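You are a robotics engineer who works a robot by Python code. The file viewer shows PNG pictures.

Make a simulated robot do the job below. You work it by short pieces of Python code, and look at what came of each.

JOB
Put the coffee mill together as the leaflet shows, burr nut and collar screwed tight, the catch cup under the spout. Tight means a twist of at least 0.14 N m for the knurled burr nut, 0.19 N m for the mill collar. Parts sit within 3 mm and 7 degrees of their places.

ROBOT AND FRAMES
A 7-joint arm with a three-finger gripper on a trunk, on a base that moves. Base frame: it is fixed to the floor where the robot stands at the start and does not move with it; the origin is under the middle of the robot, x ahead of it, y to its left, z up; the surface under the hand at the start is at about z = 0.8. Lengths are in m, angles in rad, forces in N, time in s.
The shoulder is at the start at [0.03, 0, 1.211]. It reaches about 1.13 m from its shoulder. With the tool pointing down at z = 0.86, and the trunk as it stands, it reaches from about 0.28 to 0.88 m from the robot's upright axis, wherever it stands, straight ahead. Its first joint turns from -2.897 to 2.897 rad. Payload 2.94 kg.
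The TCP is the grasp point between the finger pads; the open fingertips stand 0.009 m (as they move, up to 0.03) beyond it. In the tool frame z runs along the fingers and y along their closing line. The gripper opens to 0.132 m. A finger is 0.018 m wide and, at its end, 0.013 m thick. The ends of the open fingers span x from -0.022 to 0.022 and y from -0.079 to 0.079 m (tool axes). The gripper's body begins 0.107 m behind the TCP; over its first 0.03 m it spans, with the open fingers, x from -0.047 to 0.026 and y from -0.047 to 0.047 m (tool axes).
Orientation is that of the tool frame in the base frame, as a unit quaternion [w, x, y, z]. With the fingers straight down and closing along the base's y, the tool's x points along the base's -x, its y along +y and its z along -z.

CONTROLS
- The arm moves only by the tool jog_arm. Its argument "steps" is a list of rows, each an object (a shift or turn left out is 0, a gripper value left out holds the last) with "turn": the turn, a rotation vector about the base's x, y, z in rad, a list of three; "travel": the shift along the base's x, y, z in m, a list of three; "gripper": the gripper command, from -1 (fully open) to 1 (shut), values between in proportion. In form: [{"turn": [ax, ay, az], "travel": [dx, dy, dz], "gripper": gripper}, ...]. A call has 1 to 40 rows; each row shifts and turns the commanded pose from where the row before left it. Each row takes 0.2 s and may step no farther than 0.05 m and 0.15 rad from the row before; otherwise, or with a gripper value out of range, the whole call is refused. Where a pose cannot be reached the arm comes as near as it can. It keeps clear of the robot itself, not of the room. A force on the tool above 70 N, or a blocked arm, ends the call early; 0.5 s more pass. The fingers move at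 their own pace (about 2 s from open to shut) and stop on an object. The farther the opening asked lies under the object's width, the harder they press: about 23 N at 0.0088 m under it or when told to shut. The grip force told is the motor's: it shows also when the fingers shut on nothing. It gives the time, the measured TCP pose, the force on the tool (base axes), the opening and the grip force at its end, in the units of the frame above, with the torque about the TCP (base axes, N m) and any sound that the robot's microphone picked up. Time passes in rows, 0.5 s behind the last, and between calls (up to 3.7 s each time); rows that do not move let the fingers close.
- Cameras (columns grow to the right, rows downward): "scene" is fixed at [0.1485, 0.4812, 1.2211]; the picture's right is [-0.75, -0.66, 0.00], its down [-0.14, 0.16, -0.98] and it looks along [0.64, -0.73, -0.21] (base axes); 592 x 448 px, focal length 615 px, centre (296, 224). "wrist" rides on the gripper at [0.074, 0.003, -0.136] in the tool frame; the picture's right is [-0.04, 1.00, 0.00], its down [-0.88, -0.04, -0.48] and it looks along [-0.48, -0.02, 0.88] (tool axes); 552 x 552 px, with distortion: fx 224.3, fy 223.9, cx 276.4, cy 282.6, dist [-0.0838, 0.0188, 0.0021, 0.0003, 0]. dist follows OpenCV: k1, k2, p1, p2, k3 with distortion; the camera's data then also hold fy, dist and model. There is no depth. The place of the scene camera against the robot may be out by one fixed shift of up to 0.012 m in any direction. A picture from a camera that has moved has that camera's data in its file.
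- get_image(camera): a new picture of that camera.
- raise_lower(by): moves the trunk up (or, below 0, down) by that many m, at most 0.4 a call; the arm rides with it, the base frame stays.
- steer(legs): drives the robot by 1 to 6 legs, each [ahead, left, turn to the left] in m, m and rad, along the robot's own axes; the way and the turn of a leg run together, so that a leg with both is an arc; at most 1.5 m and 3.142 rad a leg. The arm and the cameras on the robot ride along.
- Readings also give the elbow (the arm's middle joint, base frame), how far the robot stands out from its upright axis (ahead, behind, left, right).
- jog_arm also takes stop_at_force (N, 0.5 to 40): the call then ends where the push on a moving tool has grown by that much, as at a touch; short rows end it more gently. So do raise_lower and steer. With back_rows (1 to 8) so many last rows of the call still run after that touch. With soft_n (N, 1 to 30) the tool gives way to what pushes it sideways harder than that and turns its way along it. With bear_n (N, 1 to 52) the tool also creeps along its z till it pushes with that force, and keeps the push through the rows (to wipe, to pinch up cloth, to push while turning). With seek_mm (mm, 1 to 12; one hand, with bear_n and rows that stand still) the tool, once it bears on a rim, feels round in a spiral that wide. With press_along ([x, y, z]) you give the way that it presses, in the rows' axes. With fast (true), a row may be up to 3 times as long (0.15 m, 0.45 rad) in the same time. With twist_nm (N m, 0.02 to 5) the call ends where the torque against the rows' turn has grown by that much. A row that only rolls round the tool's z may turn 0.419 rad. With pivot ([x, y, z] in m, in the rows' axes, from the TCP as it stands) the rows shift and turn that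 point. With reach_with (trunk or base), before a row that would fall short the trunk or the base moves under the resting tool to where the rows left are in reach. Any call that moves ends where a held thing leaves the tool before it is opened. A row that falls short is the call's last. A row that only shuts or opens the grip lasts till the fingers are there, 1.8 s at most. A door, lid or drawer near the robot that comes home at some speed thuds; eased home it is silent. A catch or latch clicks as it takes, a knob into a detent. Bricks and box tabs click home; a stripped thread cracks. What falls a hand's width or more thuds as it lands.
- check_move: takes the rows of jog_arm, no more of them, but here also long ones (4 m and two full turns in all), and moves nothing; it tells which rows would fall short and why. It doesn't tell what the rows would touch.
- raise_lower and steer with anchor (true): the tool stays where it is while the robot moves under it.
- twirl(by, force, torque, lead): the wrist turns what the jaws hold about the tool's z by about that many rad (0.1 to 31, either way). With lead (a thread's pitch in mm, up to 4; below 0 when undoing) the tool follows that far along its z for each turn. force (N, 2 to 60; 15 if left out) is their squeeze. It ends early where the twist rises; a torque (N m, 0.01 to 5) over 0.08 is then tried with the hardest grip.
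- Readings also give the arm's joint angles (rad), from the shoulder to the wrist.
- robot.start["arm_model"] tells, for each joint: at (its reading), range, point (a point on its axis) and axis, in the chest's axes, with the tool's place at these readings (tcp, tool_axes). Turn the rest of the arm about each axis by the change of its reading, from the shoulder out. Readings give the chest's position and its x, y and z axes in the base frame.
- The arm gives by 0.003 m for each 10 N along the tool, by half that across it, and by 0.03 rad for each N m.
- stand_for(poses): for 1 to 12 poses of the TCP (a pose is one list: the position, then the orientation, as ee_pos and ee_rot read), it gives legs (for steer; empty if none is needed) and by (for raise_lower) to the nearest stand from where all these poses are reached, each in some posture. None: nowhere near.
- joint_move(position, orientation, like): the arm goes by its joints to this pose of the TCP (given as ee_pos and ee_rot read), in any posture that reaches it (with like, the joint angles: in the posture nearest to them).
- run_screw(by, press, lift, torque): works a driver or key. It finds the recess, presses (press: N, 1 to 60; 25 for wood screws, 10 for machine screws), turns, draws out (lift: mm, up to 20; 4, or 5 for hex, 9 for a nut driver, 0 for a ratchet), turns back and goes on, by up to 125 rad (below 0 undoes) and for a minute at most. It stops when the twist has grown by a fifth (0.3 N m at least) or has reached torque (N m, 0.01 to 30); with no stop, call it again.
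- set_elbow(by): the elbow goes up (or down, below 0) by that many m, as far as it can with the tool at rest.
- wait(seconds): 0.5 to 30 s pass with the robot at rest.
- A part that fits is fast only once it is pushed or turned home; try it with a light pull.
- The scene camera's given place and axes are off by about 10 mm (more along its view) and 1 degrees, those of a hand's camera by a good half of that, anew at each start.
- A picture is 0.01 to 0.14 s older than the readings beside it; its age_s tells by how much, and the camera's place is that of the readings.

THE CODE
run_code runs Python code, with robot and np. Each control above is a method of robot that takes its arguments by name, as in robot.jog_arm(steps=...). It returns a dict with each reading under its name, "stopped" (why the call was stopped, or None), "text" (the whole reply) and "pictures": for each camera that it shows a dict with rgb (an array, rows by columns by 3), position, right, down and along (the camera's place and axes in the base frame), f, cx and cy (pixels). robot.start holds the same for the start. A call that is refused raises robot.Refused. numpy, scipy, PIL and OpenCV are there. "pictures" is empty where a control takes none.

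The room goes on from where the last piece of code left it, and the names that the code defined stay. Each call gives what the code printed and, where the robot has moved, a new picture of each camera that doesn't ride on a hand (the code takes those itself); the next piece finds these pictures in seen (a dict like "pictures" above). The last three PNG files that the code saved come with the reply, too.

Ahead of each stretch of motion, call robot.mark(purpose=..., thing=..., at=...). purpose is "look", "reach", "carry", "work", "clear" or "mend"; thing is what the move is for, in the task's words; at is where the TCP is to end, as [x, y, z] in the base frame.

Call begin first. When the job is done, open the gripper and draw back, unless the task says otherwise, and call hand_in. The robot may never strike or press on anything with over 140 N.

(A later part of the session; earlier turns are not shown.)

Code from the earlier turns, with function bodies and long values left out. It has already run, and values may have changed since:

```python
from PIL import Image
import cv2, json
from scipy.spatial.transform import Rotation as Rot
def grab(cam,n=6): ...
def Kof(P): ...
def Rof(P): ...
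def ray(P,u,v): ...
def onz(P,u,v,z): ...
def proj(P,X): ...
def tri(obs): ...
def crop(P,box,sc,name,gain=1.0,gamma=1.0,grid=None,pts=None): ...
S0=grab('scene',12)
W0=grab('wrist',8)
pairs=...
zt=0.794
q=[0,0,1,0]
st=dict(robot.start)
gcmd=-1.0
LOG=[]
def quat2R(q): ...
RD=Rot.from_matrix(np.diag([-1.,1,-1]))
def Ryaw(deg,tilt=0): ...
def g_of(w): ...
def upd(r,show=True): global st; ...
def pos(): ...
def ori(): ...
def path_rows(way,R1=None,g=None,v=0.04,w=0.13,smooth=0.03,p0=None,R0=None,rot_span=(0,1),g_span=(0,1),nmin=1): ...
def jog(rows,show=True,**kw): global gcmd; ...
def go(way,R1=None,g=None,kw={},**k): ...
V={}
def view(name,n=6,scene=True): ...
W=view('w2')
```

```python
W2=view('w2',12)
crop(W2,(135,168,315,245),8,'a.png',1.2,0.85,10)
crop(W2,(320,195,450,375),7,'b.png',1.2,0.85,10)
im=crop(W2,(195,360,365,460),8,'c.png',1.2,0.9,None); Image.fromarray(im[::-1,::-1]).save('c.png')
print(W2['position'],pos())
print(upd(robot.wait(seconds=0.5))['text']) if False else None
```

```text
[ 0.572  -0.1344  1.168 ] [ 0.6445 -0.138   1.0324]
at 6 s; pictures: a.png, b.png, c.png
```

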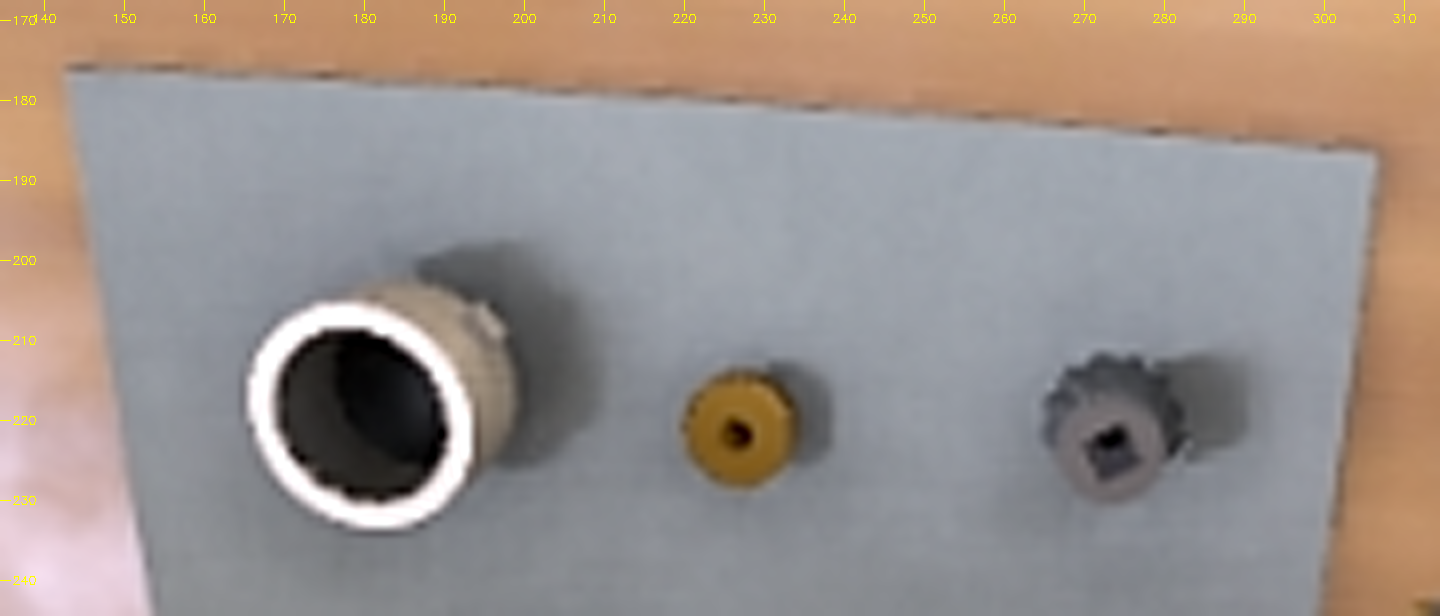

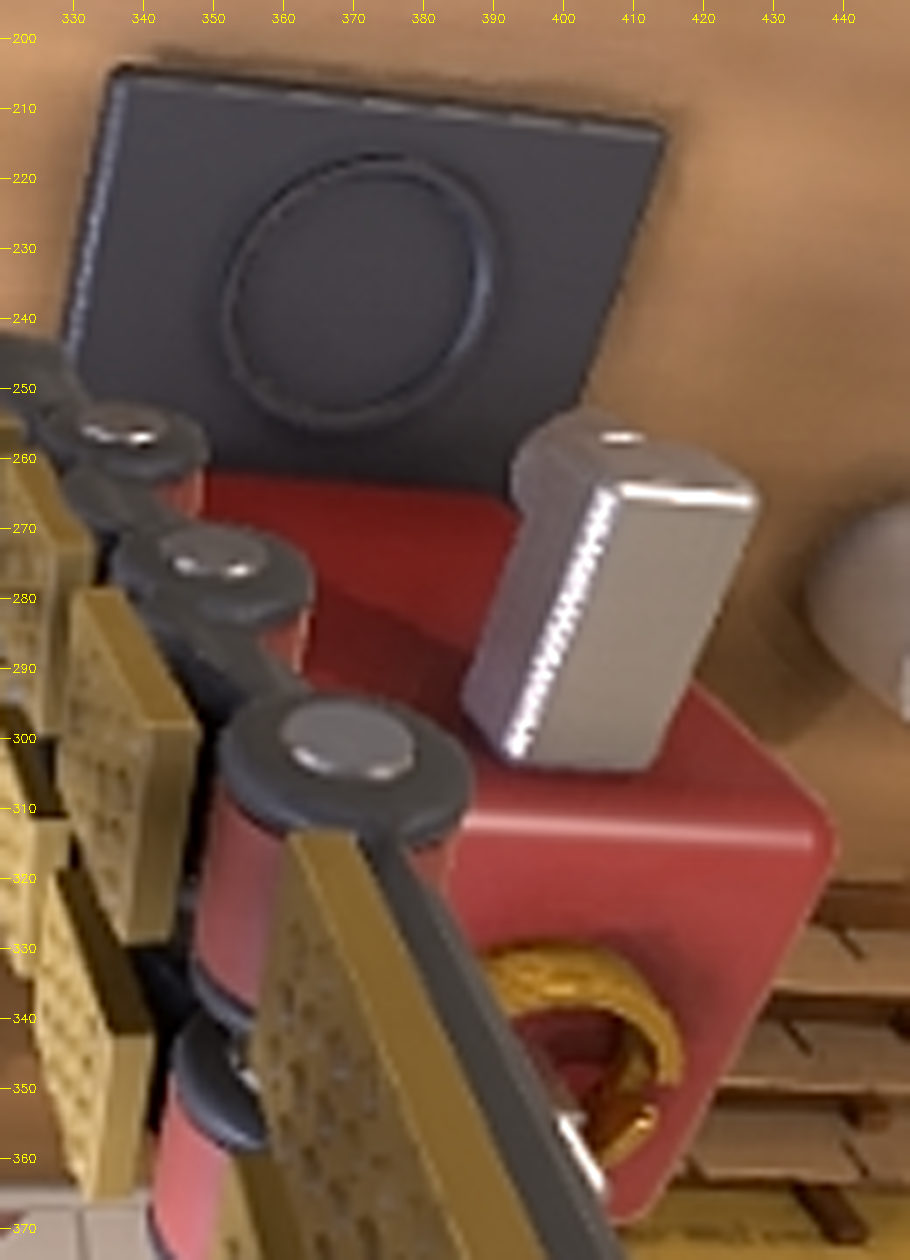

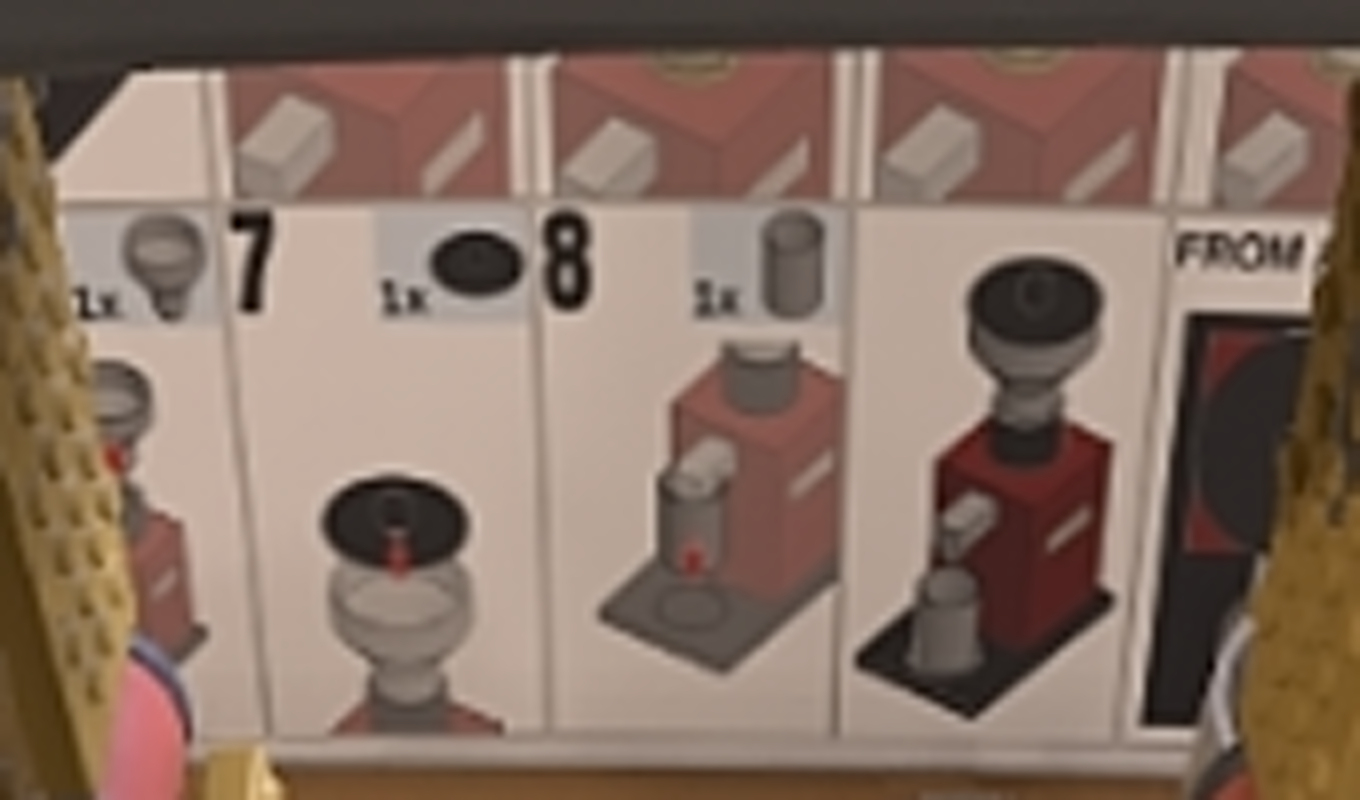

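```python
crop(V['s_w2'],(280,185,360,275),12,'a.png',1.4,0.8,10)
crop(W2,(195,230,375,375),7,'b.png',1.2,0.85,10)
crop(V['w1'],(290,215,460,385),7,'c.png',1.2,0.85,10)
for k in ('w0','w1','w2'):
    P=V[k]; print(k,P['R'].inv().apply(P['position']-P['ee']),P['R'].inv().apply(Rof(P)))
```

```text
w0 [ 0.0746  0.0038 -0.1351] [[-0.0428  0.9991  0.0019]
 [-0.8783 -0.0367 -0.4766]
 [-0.4762 -0.0222  0.8791]]
w1 [ 0.0734  0.0032 -0.1357] [[-0.0465  0.999  -0.0014]
 [-0.8794 -0.0416 -0.4742]
 [-0.4736 -0.021   0.8805]]
w2 [ 0.0728  0.003  -0.1355] [[-0.0433  0.9991 -0.0026]
 [-0.8792 -0.0393 -0.4748]
 [-0.4744 -0.0183  0.8801]]
at 6 s; pictures: a.png, b.png, c.png
```

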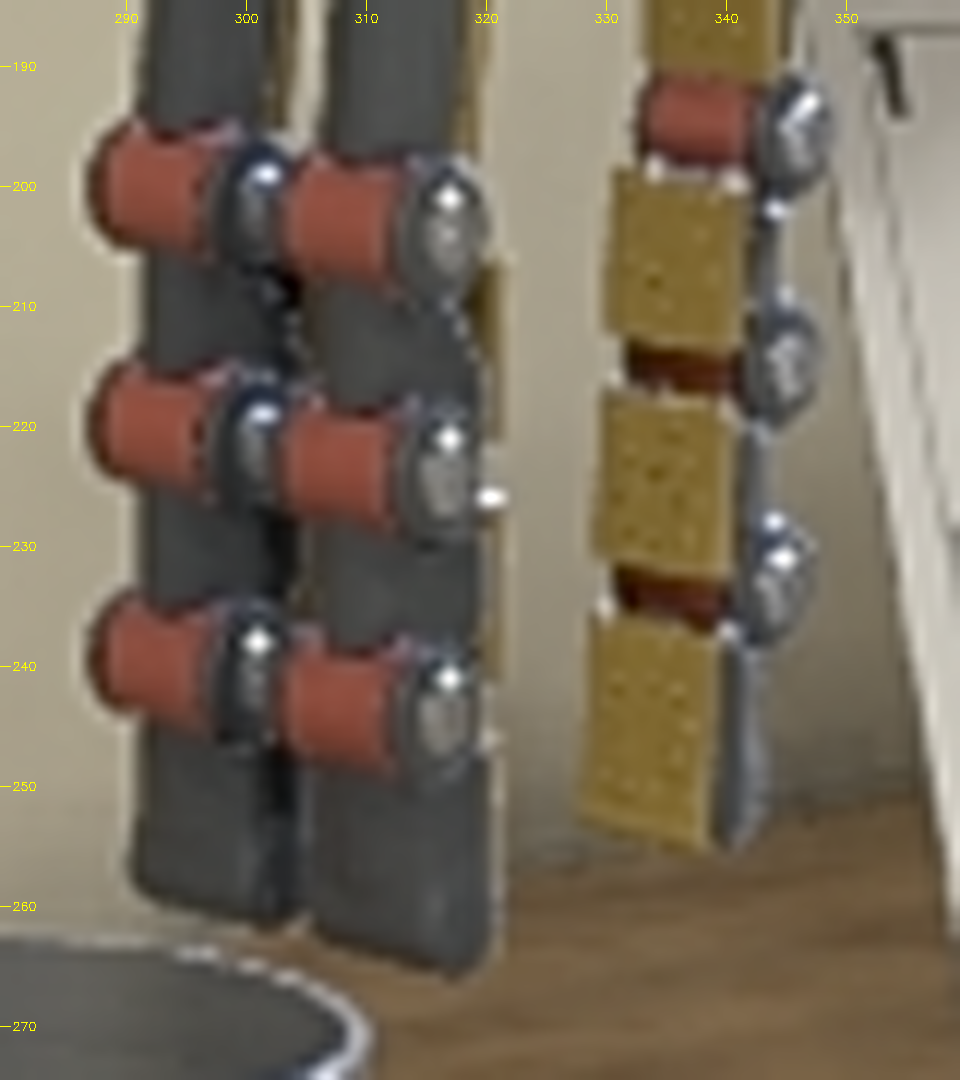

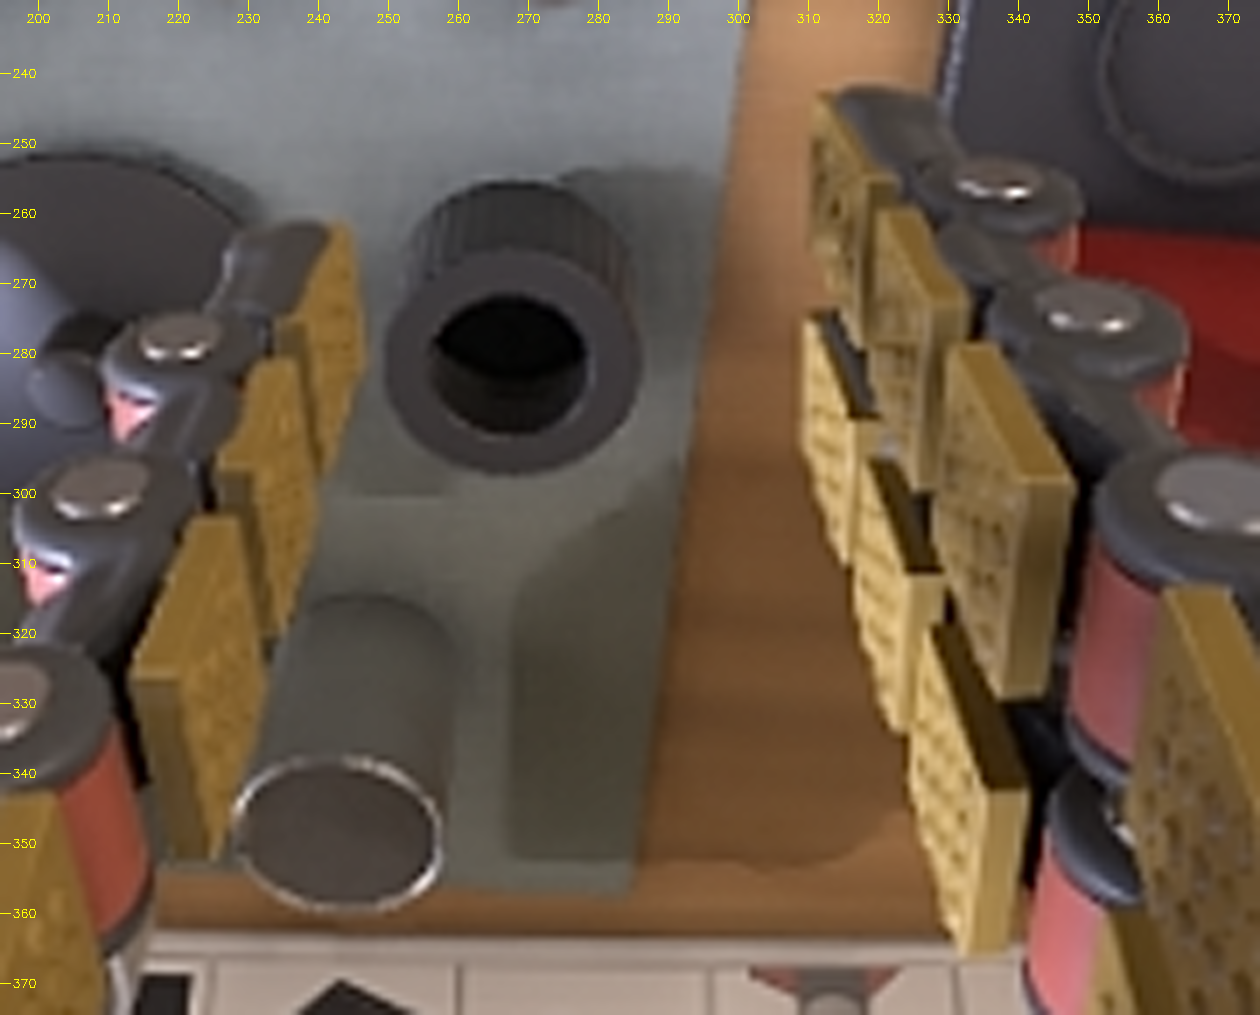

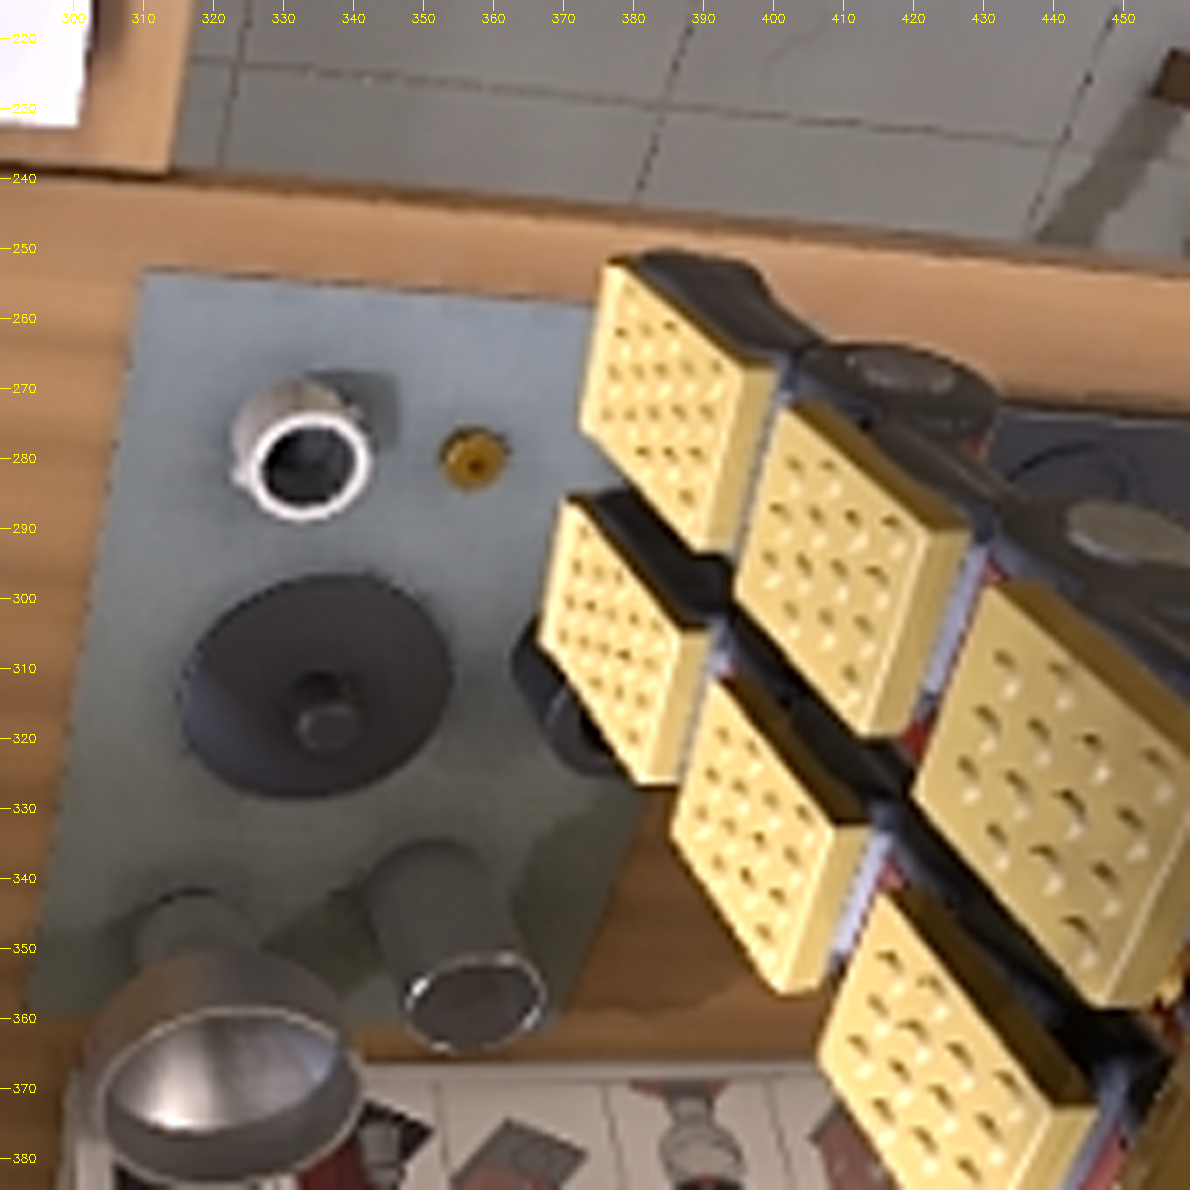

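```python
from scipy.optimize import least_squares
crop(V['w1'],(140,265,210,335),10,'a.png',1.6,0.8,10)
OBS={ # name: {view:(u,v)}
'cone':{'S':(316.0,375.8),'w0':(374.6,335.3),'w2':(273.5,223.7)},
'nut':{'S':(348.6,368.9),'w0':(348.6,332.0),'w1':(357.3,280.9),'w2':(226.6,221.7)},
'ring':{'S':(380.1,347.7),'w0':(327.2,334.2),'w1':(333.5,281.2),'w2':(179.5,219.3)},
'collar':{'S':(277.7,342.7),'w0':(367.3,361.9),'w2':(267.5,281.5)},
'knob':{'S':(317.3,331.2),'w0':(330,361.7),'w1':(336.2,318.3),'w2':(204.3,285.3)},
'cup':{'S':(246.9,300.8),'w0':(347.7,395),'w1':(357.3,357.8),'w2':(242.8,348.9)},
'hop':{'S':(282.3,270.3),'w0':(317.6,407.8),'w1':(322.6,371)},
'matFR':{'S':(433,367.2),'w0':(307.6,310.3),'w1':(309.8,253.2),'w2':(142.6,176.0)},
'matFL':{'S':(319.5,418.6),'w2':(306.8,186.7)},
'cupring':{'S':(220.8,415.5),'w2':(370.6,236.3)},
'spoutFL':{'S':(217,321),'w2':(426.5,265.8)},
'spoutFR':{'S':(232.3,316.8),'w2':(407,264.3)},
}
FOBS=[('w2',(0.009,-0.025),'z50',(243.7,261.5)),('w2',(-0.009,-0.025),'z50',(246.6,282.5)),
('w2',(0.022,0.025),'z50',(311,243.2)),('w2',(0.004,0.025),'z50',(310.3,264.5)),('w2',(-0.004,0.025),'z50',(309.5,274.8)),('w2',(-0.022,0.025),'z50',(308.8,293.5)),
('w1',(0.022,0.066),'z132',(376,252.7)),('w1',(0.004,0.066),'z132',(372.5,276)),('w1',(-0.004,0.066),'z132',(370.3,286.3)),('w1',(-0.022,0.066),'z132',(366.7,305.8)),
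('w1',(0.009,-0.066),'z132',(181.5,276.3)),('w1',(-0.009,-0.066),'z132',(188.3,297)),
('s_w2',(-0.009,-0.025),'z50',(327.6,252.7)),('s_w2',(0.009,-0.025),'z50',(337.7,255.2))]
V['S']=S0
CT=np.array([0.0736,0.0033,-0.1355]); CR=Rot.from_matrix(np.array([[-0.0442,0.999,-0.0007],[-0.879,-0.0392,-0.4752],[-0.4747,-0.0205,0.8799]]).T)
def toolpose(P):
    # tool pose as implied by the camera data, averaged with the reading
    Rc=Rot.from_matrix(Rof(P).T); Rt=Rc*CR.inv(); pt=P['position']-Rt.apply(CT)
    Rm=Rot.concatenate([Rt,P['R']]).mean()
    return (pt+P['ee'])/2,Rm
def corr(P,c):
    Q=dict(P)
    if 'dist' in P:
        pt,Rt=toolpose(P)
        Q['position']=pt+Rt.apply(CT+c[0:3]); M=(Rt*Rot.from_rotvec(c[3:6])*CR).as_matrix()
    else:
        Q['position']=P['position']+c[6:9]; M=(Rot.from_rotvec(c[9:12])*Rot.from_matrix(Rof(P).T)).as_matrix()
    Q['right'],Q['down'],Q['along']=M.T
    return Q
def BA(verbose=True):
    names=list(OBS); X0=[tri([(V[v],*uv) for v,uv in OBS[n].items()])[0] for n in names]
    zn=sorted(set(f[2] for f in FOBS)); vn=[v for v in V if 'dist' in V[v]]
    def res(x,split=False):
        c=x[:12]; X=x[12:12+3*len(names)].reshape(-1,3); z=dict(zip(zn,x[12+3*len(names):][:len(zn)])); dv=dict(zip(vn,x[12+3*len(names)+len(zn):].reshape(-1,6)))
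        C={v:corr(V[v],c) for v in V}; C2={}
        for v in V:
            Q=dict(C[v])
            if v in dv:
                Q['position']=Q['position']+dv[v][:3]; Q['right'],Q['down'],Q['along']=Rot.from_rotvec(dv[v][3:]).apply(Rof(Q))
            C2[v]=Q
        r=[];lab=[]
        for n,Xi in zip(names,X):
            for v,uv in OBS[n].items(): r+=list((proj(C2[v],Xi)[0]-uv)/0.35); lab.append((n,v))
        for v,xy,zk,uv in FOBS:
            pt,Rt=toolpose(V[v.replace('s_','')])
            r+=list((proj(C[v],pt+Rt.apply([xy[0],xy[1],z[zk]]))[0]-uv)/0.7); lab.append((v,xy))
        if split: return lab,np.array(r).reshape(-1,2),z,dv
        r+=list(c[:3]/0.004)+list(c[3:6]/0.008)+list(c[6:9]/0.01)+list(c[9:12]/0.015)
        r.append((z['z132']-0.009)/0.001)
        for v in dv: r+=list(dv[v][:3]/0.0005)+list(dv[v][3:]/0.0012)
        return np.array(r)
    x0=np.r_[np.zeros(12),np.ravel(X0),[0.02]*len(zn),np.zeros(6*len(vn))]
    s=least_squares(res,x0,x_scale=0.001,loss='soft_l1')
    lab,r,z,dv=res(s.x,True)
    X=dict(zip(names,s.x[12:12+3*len(names)].reshape(-1,3)))
    if verbose:
        print('cam',s.x[:12],'cost',s.cost,z)
        for l,e in zip(lab,r):
            if np.abs(e).max()>1.2: print('  res',l,e)
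        for n in X: print(n,X[n])
    return s.x[:12],X,z
CAL,PT,ZT=BA()
```

```text
cam [ 0.0034 -0.0023  0.0075 -0.0053 -0.0106 -0.0064 -0.0048  0.004  -0.0089 -0.0179  0.005   0.0022] cost 17.421535907406387 {'z132': np.float64(0.008701315248069405), 'z50': np.float64(0.02994454180089929)}
  res ('matFR', 'w0') [-1.7814 -0.2185]
  res ('matFL', 'S') [-1.2932 -0.1536]
  res ('w1', (0.022, 0.066)) [ 0.7992 -1.4695]
  res ('w1', (0.009, -0.066)) [1.2878 0.0827]
  res ('w1', (-0.009, -0.066)) [-0.1195  1.6069]
cone [ 0.6517 -0.1426  0.8267]
nut [ 0.6482 -0.2156  0.8132]
ring [ 0.6369 -0.2817  0.83  ]
collar [ 0.7386 -0.1561  0.8472]
knob [ 0.7499 -0.265   0.8311]
cup [ 0.8576 -0.2065  0.8734]
hop [ 0.8695 -0.3073  0.9036]
matFR [ 0.5738 -0.3372  0.7992]
matFL [ 0.6029 -0.0907  0.8007]
cupring [0.6795 0.0115 0.8174]
spoutFL [0.6718 0.0228 0.9481]
spoutFR [0.6694 0.0002 0.9479]
at 6 s; pictures: a.png
```

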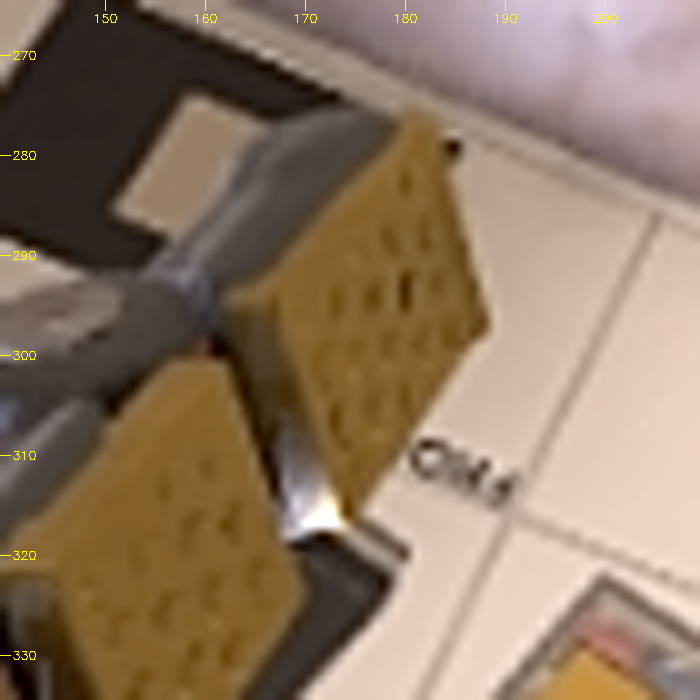

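```python
OBS['matFL']['S']=(319.0,418.7)
FOBS[10]=('w1',(0.009,-0.066),'z132',(182.4,275.5))
go([[0.6517,-0.1426,0.878]],Ryaw(-8),g_of(0.04))
W=view('w3',12)
Wc=corr(W,CAL)
crop(W,(170,170,400,330),6,'a.png',1.2,0.85,10,pts=proj(Wc,[PT[k] for k in('cone','nut','ring','collar')]))
u,v=proj(Wc,PT['cone'])[0].astype(int)
crop(W,(u-25,v-30,u+25,v+20),20,'b.png',1.4,0.85,5)
crop(W,(0,0,552,552),2,'c.png',1.2,0.85,50)
```

```text
t 7.2 pos [0.6518, -0.1447, 0.8745] ypr [-7.8  -0.21  0.24] F [0.3, 0.4, 0.1] T [-0.02, 0.0, -0.01] w 0.0398 gf 0.0 stop None
    joints allow a turn about the tool's z of: [3.142, -2.793]
at 7 s; pictures: scene, a.png, b.png, c.png
```

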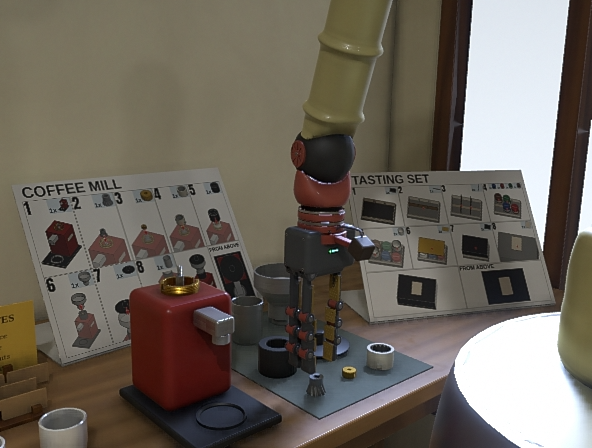

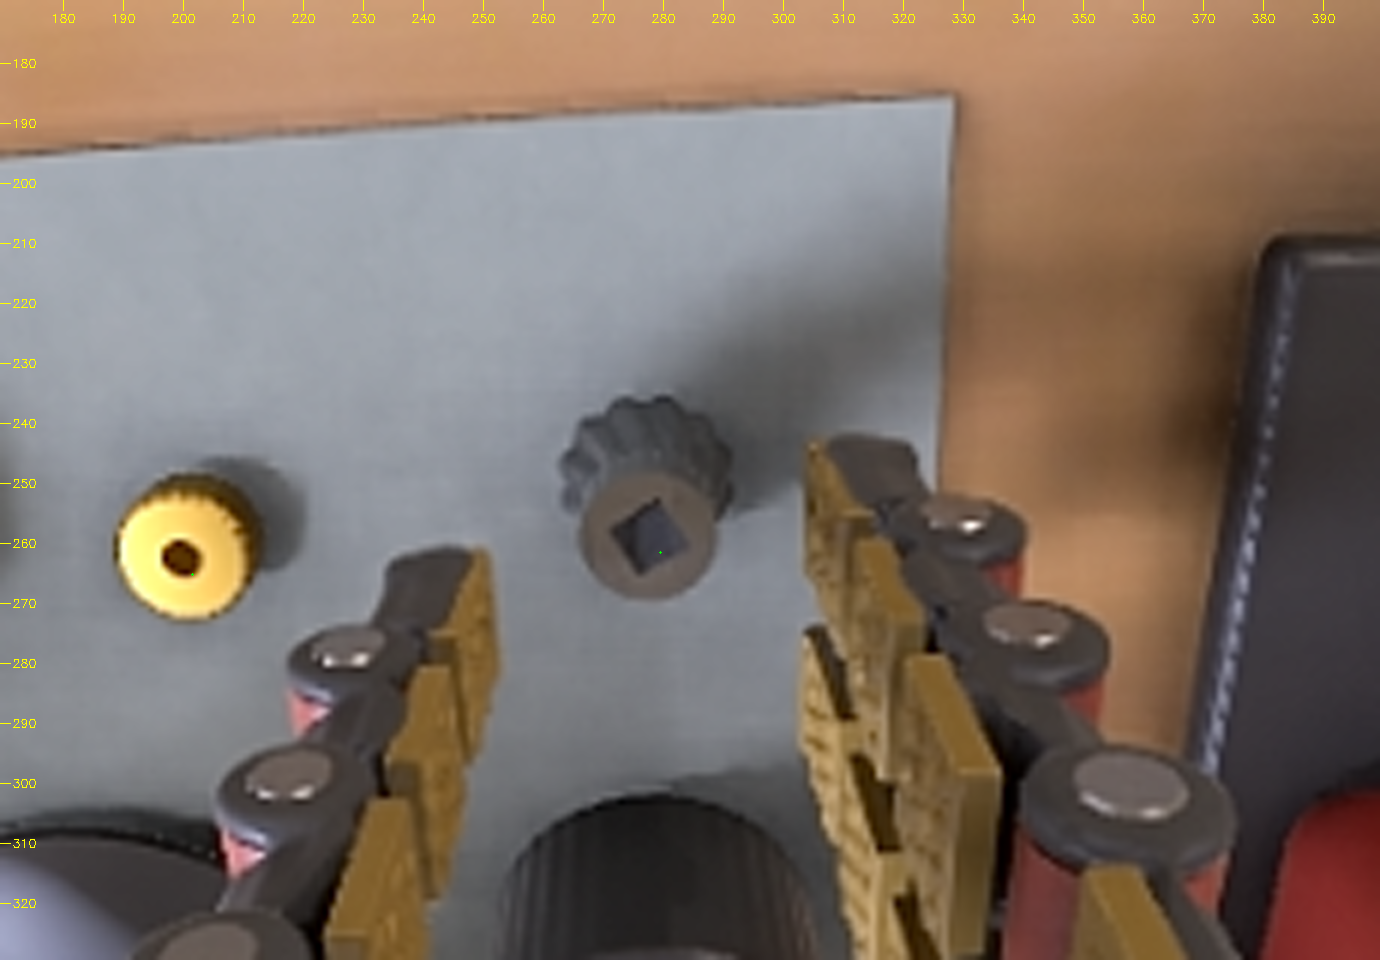

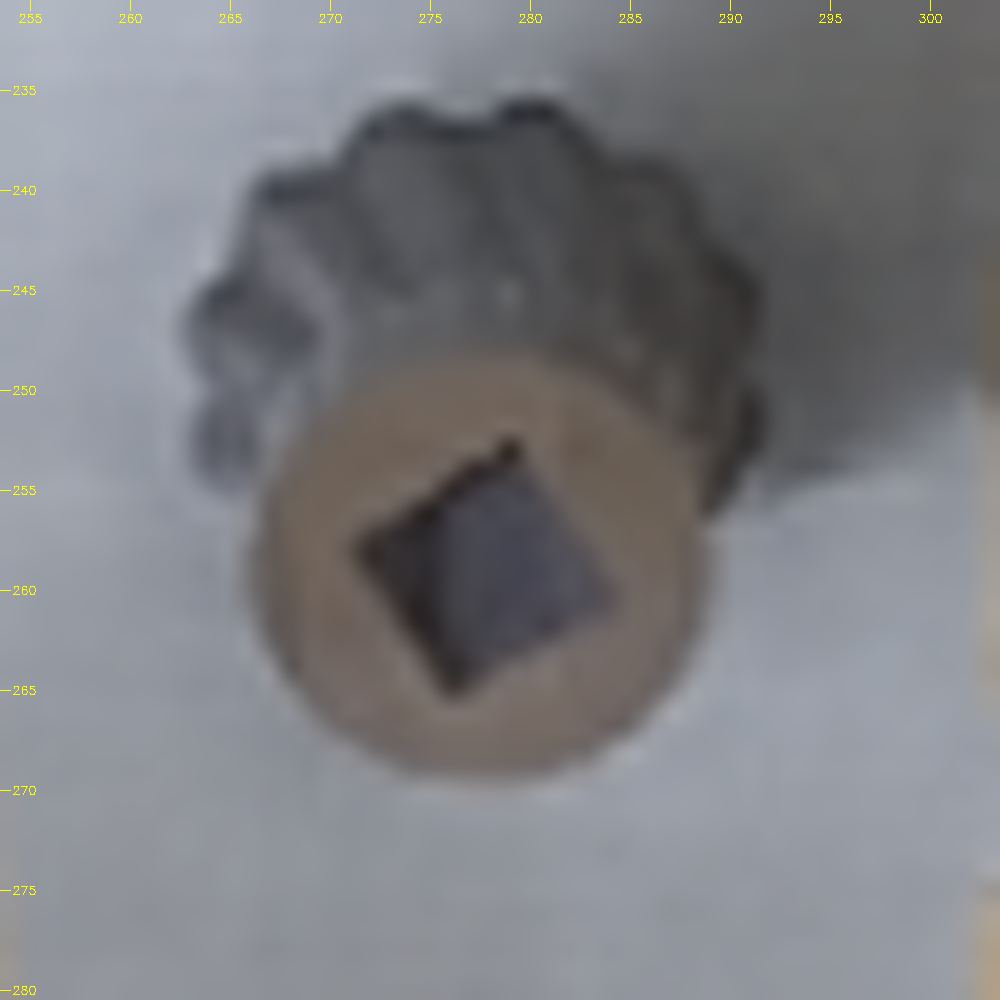

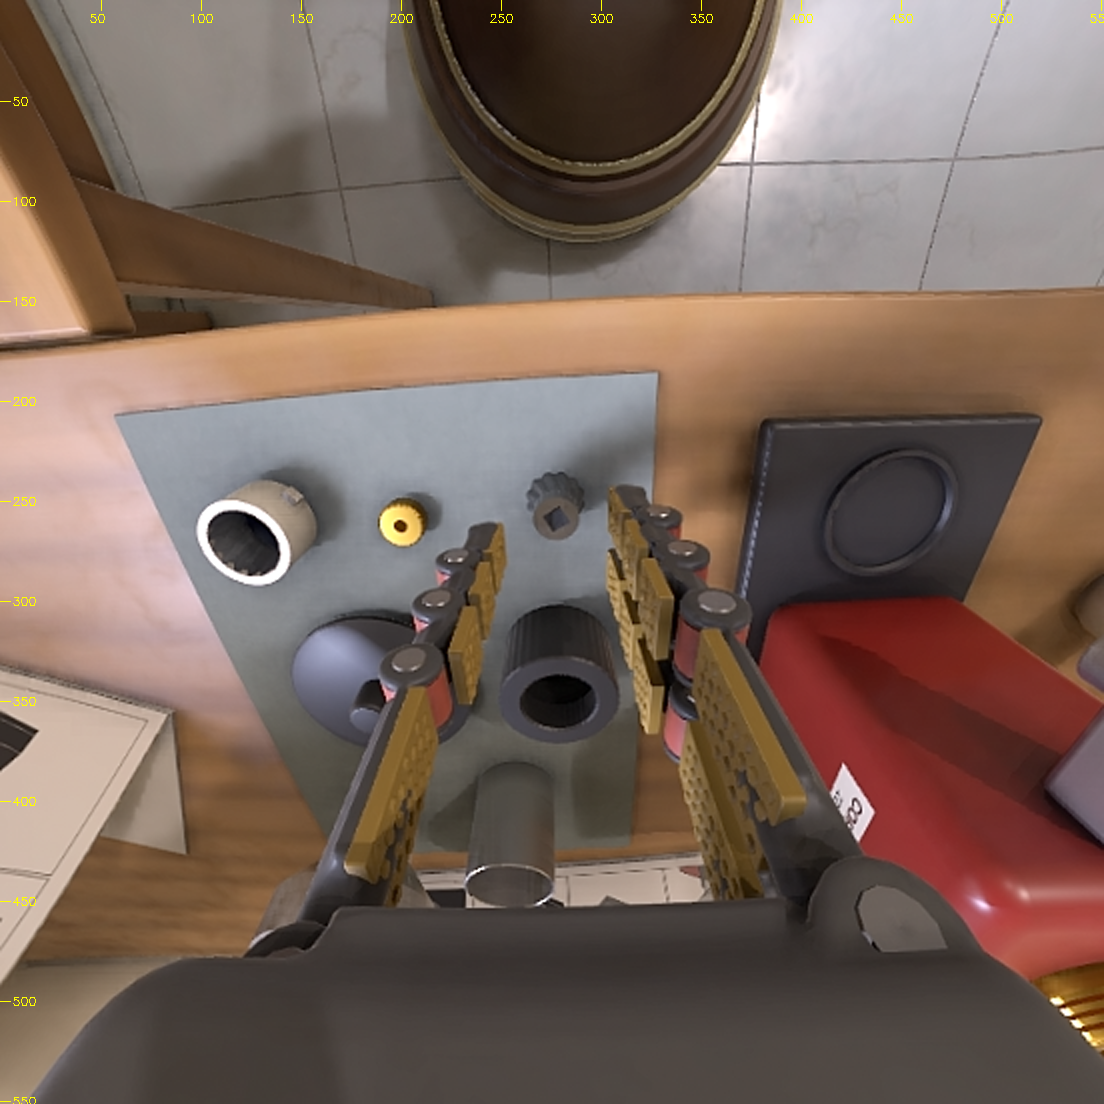

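```python
W3=V['w3']
print(W3['R'].inv().apply(W3['position']-W3['ee']))
crop(W3,(45,195,225,305),7,'a.png',1.1,0.85,10)
crop(W3,(240,290,320,380),10,'b.png',1.4,0.7,10)
crop(W3,(370,195,530,305),8,'c.png',1.4,0.7,10)
OBS['cone']['w3']=(277.6,258.9); OBS['nut']['w3']=(199.7,262.4); OBS['matFL']['w3']=(328.7,185.3)
CAL,PT,ZT=BA()
Wc=corr(W3,CAL)
cs=np.array([onz(Wc,u,v,PT['cone'][2]) for u,v in [(279.1,251.9),(284.7,260.6),(276.1,265.9),(270.8,257.6)]])
print(cs,cs.mean(0))
for i in range(4):
    d=cs[(i+1)%4]-cs[i]; print(np.linalg.norm(d),np.degrees(np.arctan2(d[1],d[0]))%90)
print(onz(Wc,266,259,0.827)-onz(Wc,289.2,259,0.827))
```

```text
[ 0.0753  0.0035 -0.1367]
cam [ 0.0027 -0.002   0.0069 -0.0032 -0.0062 -0.0064 -0.0047  0.0055 -0.006  -0.0201  0.0132  0.0027] cost 19.504033890709557 {'z132': np.float64(0.008739312048983403), 'z50': np.float64(0.029926410277922044)}
  res ('knob', 'w0') [-0.4119  1.2293]
  res ('matFR', 'w0') [-1.8458 -0.1799]
  res ('w2', (0.009, -0.025)) [ 1.3637 -0.044 ]
  res ('w1', (0.022, 0.066)) [ 0.6133 -1.7283]
cone [ 0.6502 -0.1435  0.8257]
nut [ 0.6464 -0.2165  0.8126]
ring [ 0.6353 -0.2826  0.8297]
collar [ 0.7375 -0.1568  0.8457]
knob [ 0.7487 -0.2659  0.8299]
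cup [ 0.8571 -0.2072  0.8712]
hop [ 0.8689 -0.3079  0.9016]
matFR [ 0.5718 -0.3382  0.7995]
matFL [ 0.6012 -0.0908  0.8001]
cupring [0.678  0.0112 0.816 ]
spoutFL [0.6711 0.0229 0.9471]
spoutFR [0.6687 0.0002 0.947 ]
[[ 0.6433 -0.1415  0.8257]
 [ 0.652  -0.1381  0.8257]
 [ 0.6556 -0.1463  0.8257]
 [ 0.6471 -0.1494  0.8257]] [ 0.6495 -0.1438  0.8257]
0.009364687668262173 21.365315101470873
0.008928555249847148 24.10835497133121
0.009036326824347787 20.106741593410874
0.008752715994572897 26.332351415603384
[-0.0035 -0.0194  0.    ]
at 7 s; pictures: a.png, b.png, c.png
```

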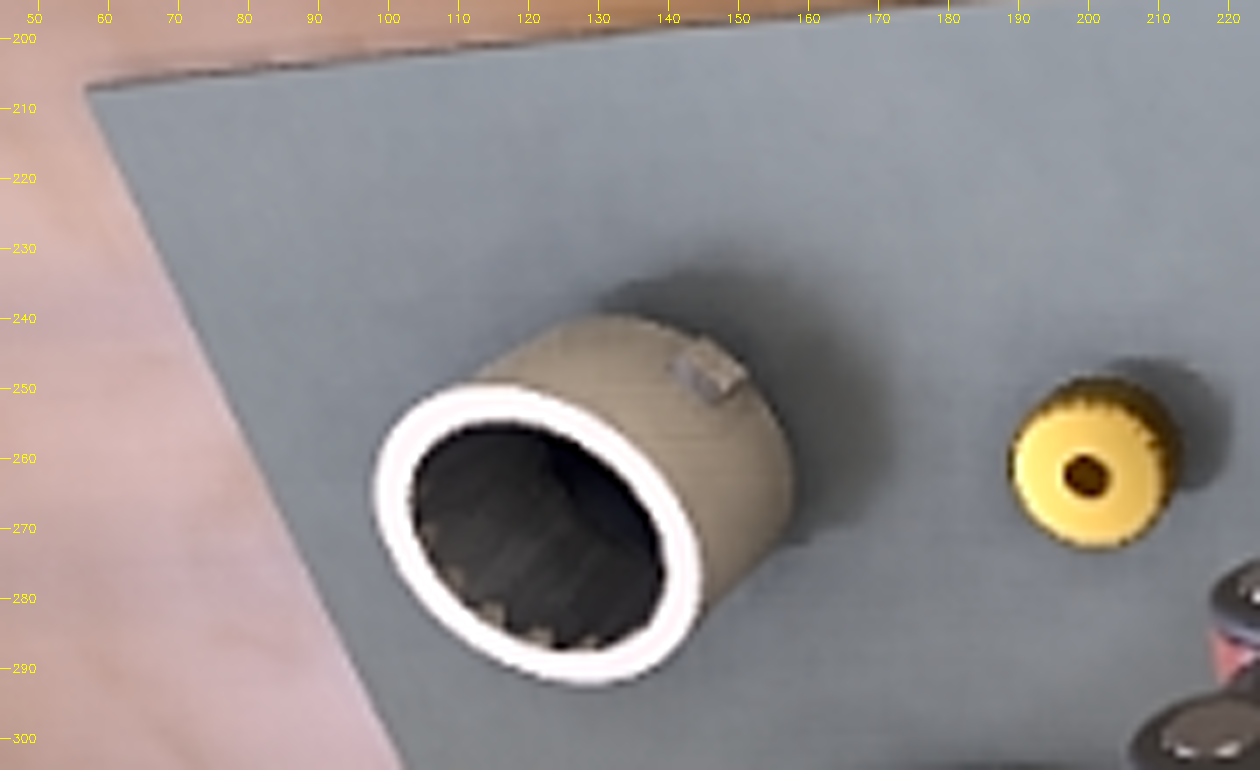

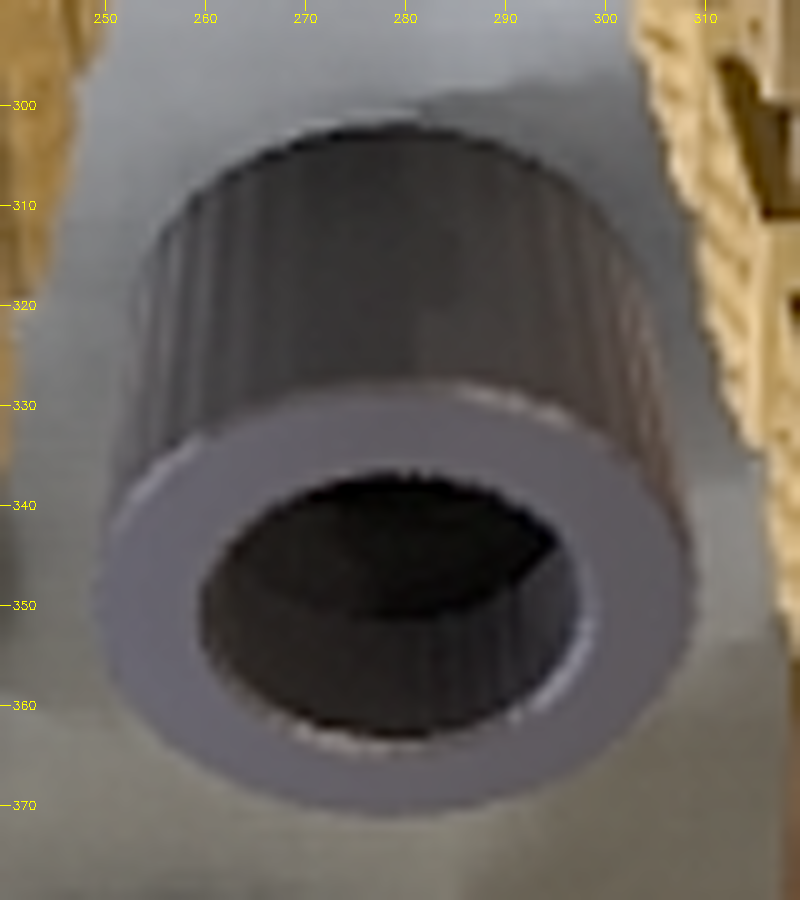

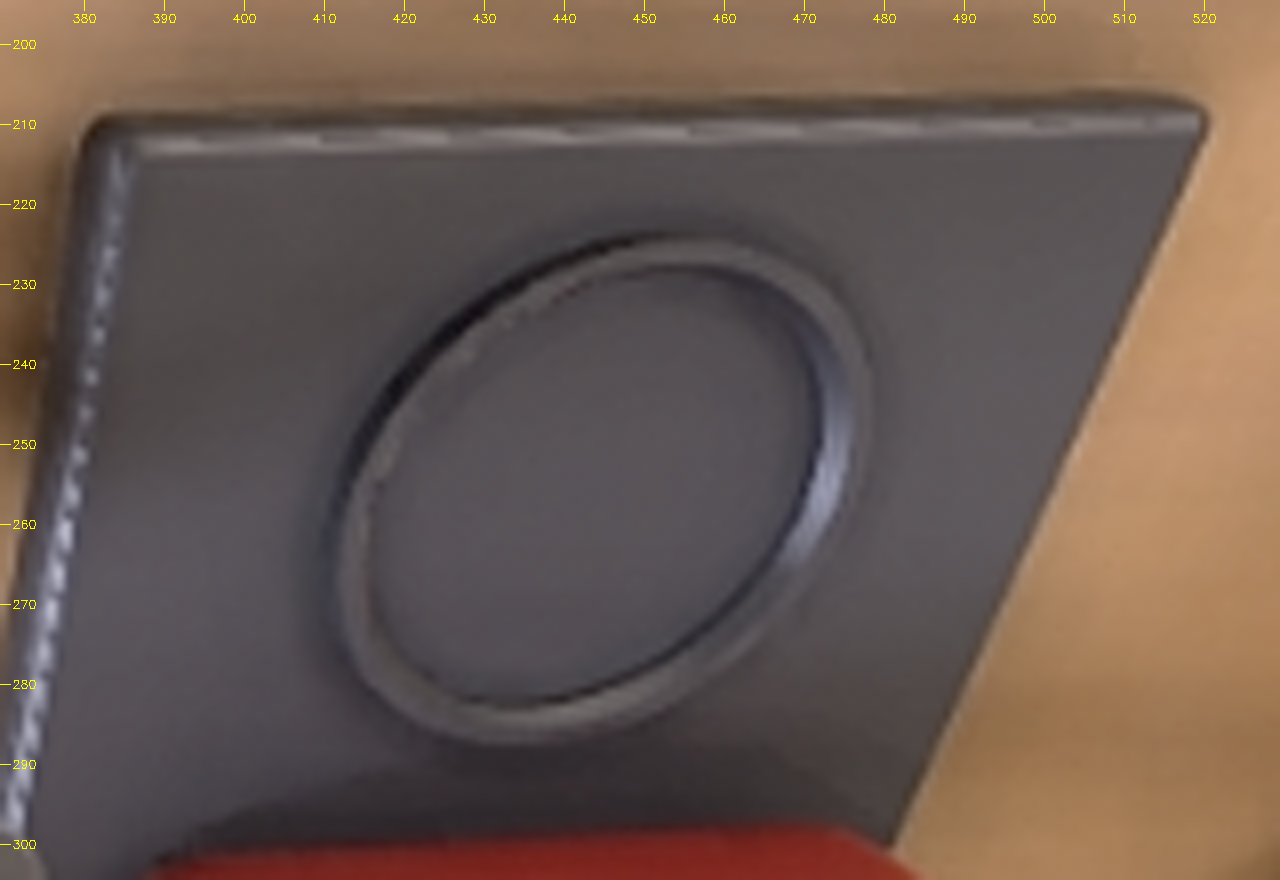

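```python
for k in ('w0','w1','w2','w3'):
    P=V[k]; Rc=Rot.from_matrix(Rof(P).T); Rt=Rc*CR.inv(); pt=P['position']-Rt.apply(CT)
    print(k,'cam-implied',pt,(Rt*RD.inv()).as_euler('ZYX',degrees=True),'read',P['ee'],(P['R']*RD.inv()).as_euler('ZYX',degrees=True))
def rect(P,c,half,px,name=None,gain=1.3,gamma=0.85,circles=(),lines=()):
    # top view: up = +x, left = +y
    n=int(2*half/px); a=(np.arange(n)-n/2+.5)*px
    X=np.stack([c[0]-a[:,None]+0*a[None,:],c[1]-a[None,:]+0*a[:,None],np.full((n,n),c[2])],-1).reshape(-1,3)
    K,d=Kof(P); C=(X-P['position'])@Rof(P).T; x=C[:,0]/C[:,2]; y=C[:,1]/C[:,2]; r2=x*x+y*y
    f=1+d[0]*r2+d[1]*r2*r2+d[4]*r2**3
    u=K[0,0]*(x*f+2*d[2]*x*y+d[3]*(r2+2*x*x))+K[0,2]; v=K[1,1]*(y*f+d[2]*(r2+2*y*y)+2*d[3]*x*y)+K[1,2]
    im=cv2.remap(P['f32'].astype(np.float32),u.reshape(n,n).astype(np.float32),v.reshape(n,n).astype(np.float32),cv2.INTER_CUBIC)
    out=np.clip(255*(np.clip(im*gain,0,255)/255)**gamma,0,255).astype(np.uint8)
    for r in circles:
        for t in np.arange(0,360,10): cv2.circle(out,(int(n/2-.5+r/px*np.cos(np.radians(t))),int(n/2-.5+r/px*np.sin(np.radians(t)))),1,(0,255,0),-1)
    for t in lines:
        for s in np.linspace(-half,half,60): cv2.circle(out,(int(n/2-s/px*np.sin(np.radians(t))),int(n/2-s/px*np.cos(np.radians(t)))),1,(0,255,255),-1)
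    cv2.drawMarker(out,(n//2,n//2),(0,255,0),cv2.MARKER_CROSS,10)
    if name: Image.fromarray(out).save(name)
    return out,im
def sqfit(P,c,a0,side,R=0.0085):
    px=0.0002; o,im=rect(P,c,0.012,px); n=im.shape[0]; a=(np.arange(n)-n/2+.5)*px
    dx=-a[:,None]+0*a[None,:]; dy=-a[None,:]+0*a[:,None]; m=np.hypot(dx,dy)<R
    from scipy.special import erf
    def res(p):
        ca,sa=np.cos(p[2]),np.sin(p[2]); x=dx[m]*1e3-p[0]; y=dy[m]*1e3-p[1]; u=x*ca+y*sa; v=-x*sa+y*ca
        ins=.25*(erf((p[3]/2-u)/p[4])+erf((p[3]/2+u)/p[4]))*(erf((p[3]/2-v)/p[4])+erf((p[3]/2+v)/p[4]))
        A=np.stack([ins,ins*x,ins*y,ins*x*x,ins*y*y,ins*x*y,1-ins,(1-ins)*x,(1-ins)*y],1); Y=im[m]
        return (A@np.linalg.lstsq(A,Y,rcond=None)[0]-Y).ravel()
    s=least_squares(res,[0,0,np.radians(a0),side*1e3,0.6]); return s.x[:2],np.degrees(s.x[2]),s.x[3:]
print(sqfit(Wc,[0.6495,-0.1438,0.8257],23,0.009))
print(sqfit(corr(V['w2'],CAL),PT['cone'],23,0.009))
a=rect(Wc,[0.6495,-0.1438,0.8257],0.02,0.00006,circles=[0.01],lines=[23,113])[0]
b=rect(Wc,PT['nut'],0.02,0.00006,circles=[0.01],gain=1)[0]
Image.fromarray(np.hstack([a,b])).save('a.png')
```

```text
w0 cam-implied [ 0.279  -0.4123  1.1776] [ 0.0795  0.0253 -0.0374] read [ 0.2798 -0.4125  1.1778] [0.0001 0.1146 0.1146]
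w1 cam-implied [ 0.4492 -0.4154  1.1782] [-0.2482  0.1811  0.0427] read [ 0.4491 -0.4152  1.1781] [-0.1146  0.1146 -0.0001]
w2 cam-implied [ 0.6453 -0.1379  1.0323] [-0.1773  0.1347 -0.004 ] read [ 0.6445 -0.138   1.0324] [-0.2293  0.1144 -0.1148]
w3 cam-implied [ 0.6503 -0.1443  0.8757] [-7.7    -0.261   0.1694] read [ 0.6518 -0.1447  0.8745] [-7.7962 -0.213   0.2442]
(array([ 0.0114, -0.0768]), np.float64(23.070942123533097), array([8.5021, 0.5278]))
(array([1.4023, 0.4697]), np.float64(23.207753317360847), array([7.7437, 1.2588]))
at 7 s; pictures: a.png
```

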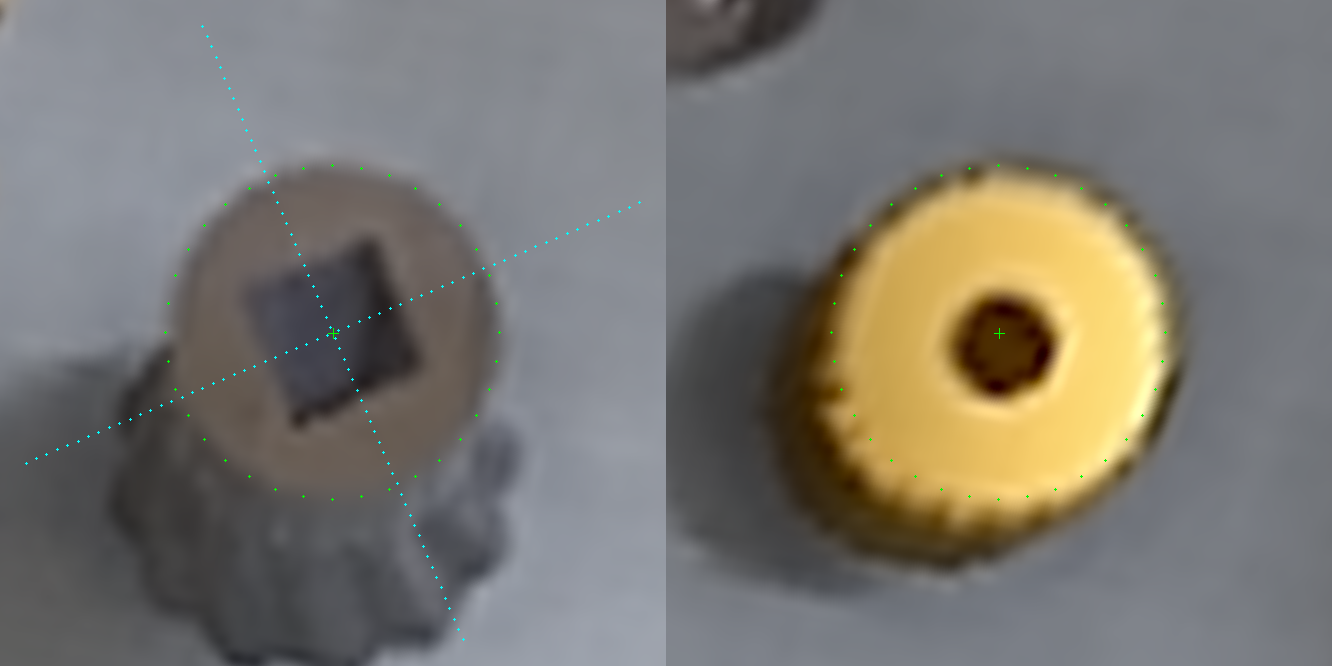

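```python
def here(name):
    return toolpose(V[name])[0]
robot.mark(purpose='reach',thing='cone burr',at=[0.6495,-0.1438,0.8485])
rows=path_rows([[0.6495,-0.1438,0.8485]],None,None,v=0.012,p0=here('w3'))
jog(rows+[{'gripper':g_of(0.006)}])
W=view('w4',10)
print(here('w4'))
crop(W,(230,220,330,320),10,'a.png',1.3,0.85,10)
crop(V['s_w4'],(280,330,360,410),10,'b.png',1.3,0.85,10)
```

```text
t 9.4 pos [0.6501, -0.1436, 0.8495] ypr [-7.8  -0.1   0.24] F [0.4, 0.8, 0.0] T [-0.02, -0.02, -0.02] w 0.0184 gf 23.0 stop None
    joints allow a turn about the tool's z of: [3.142, -2.793]
[ 0.6496 -0.1431  0.8504]
at 9 s; pictures: scene, a.png, b.png
```

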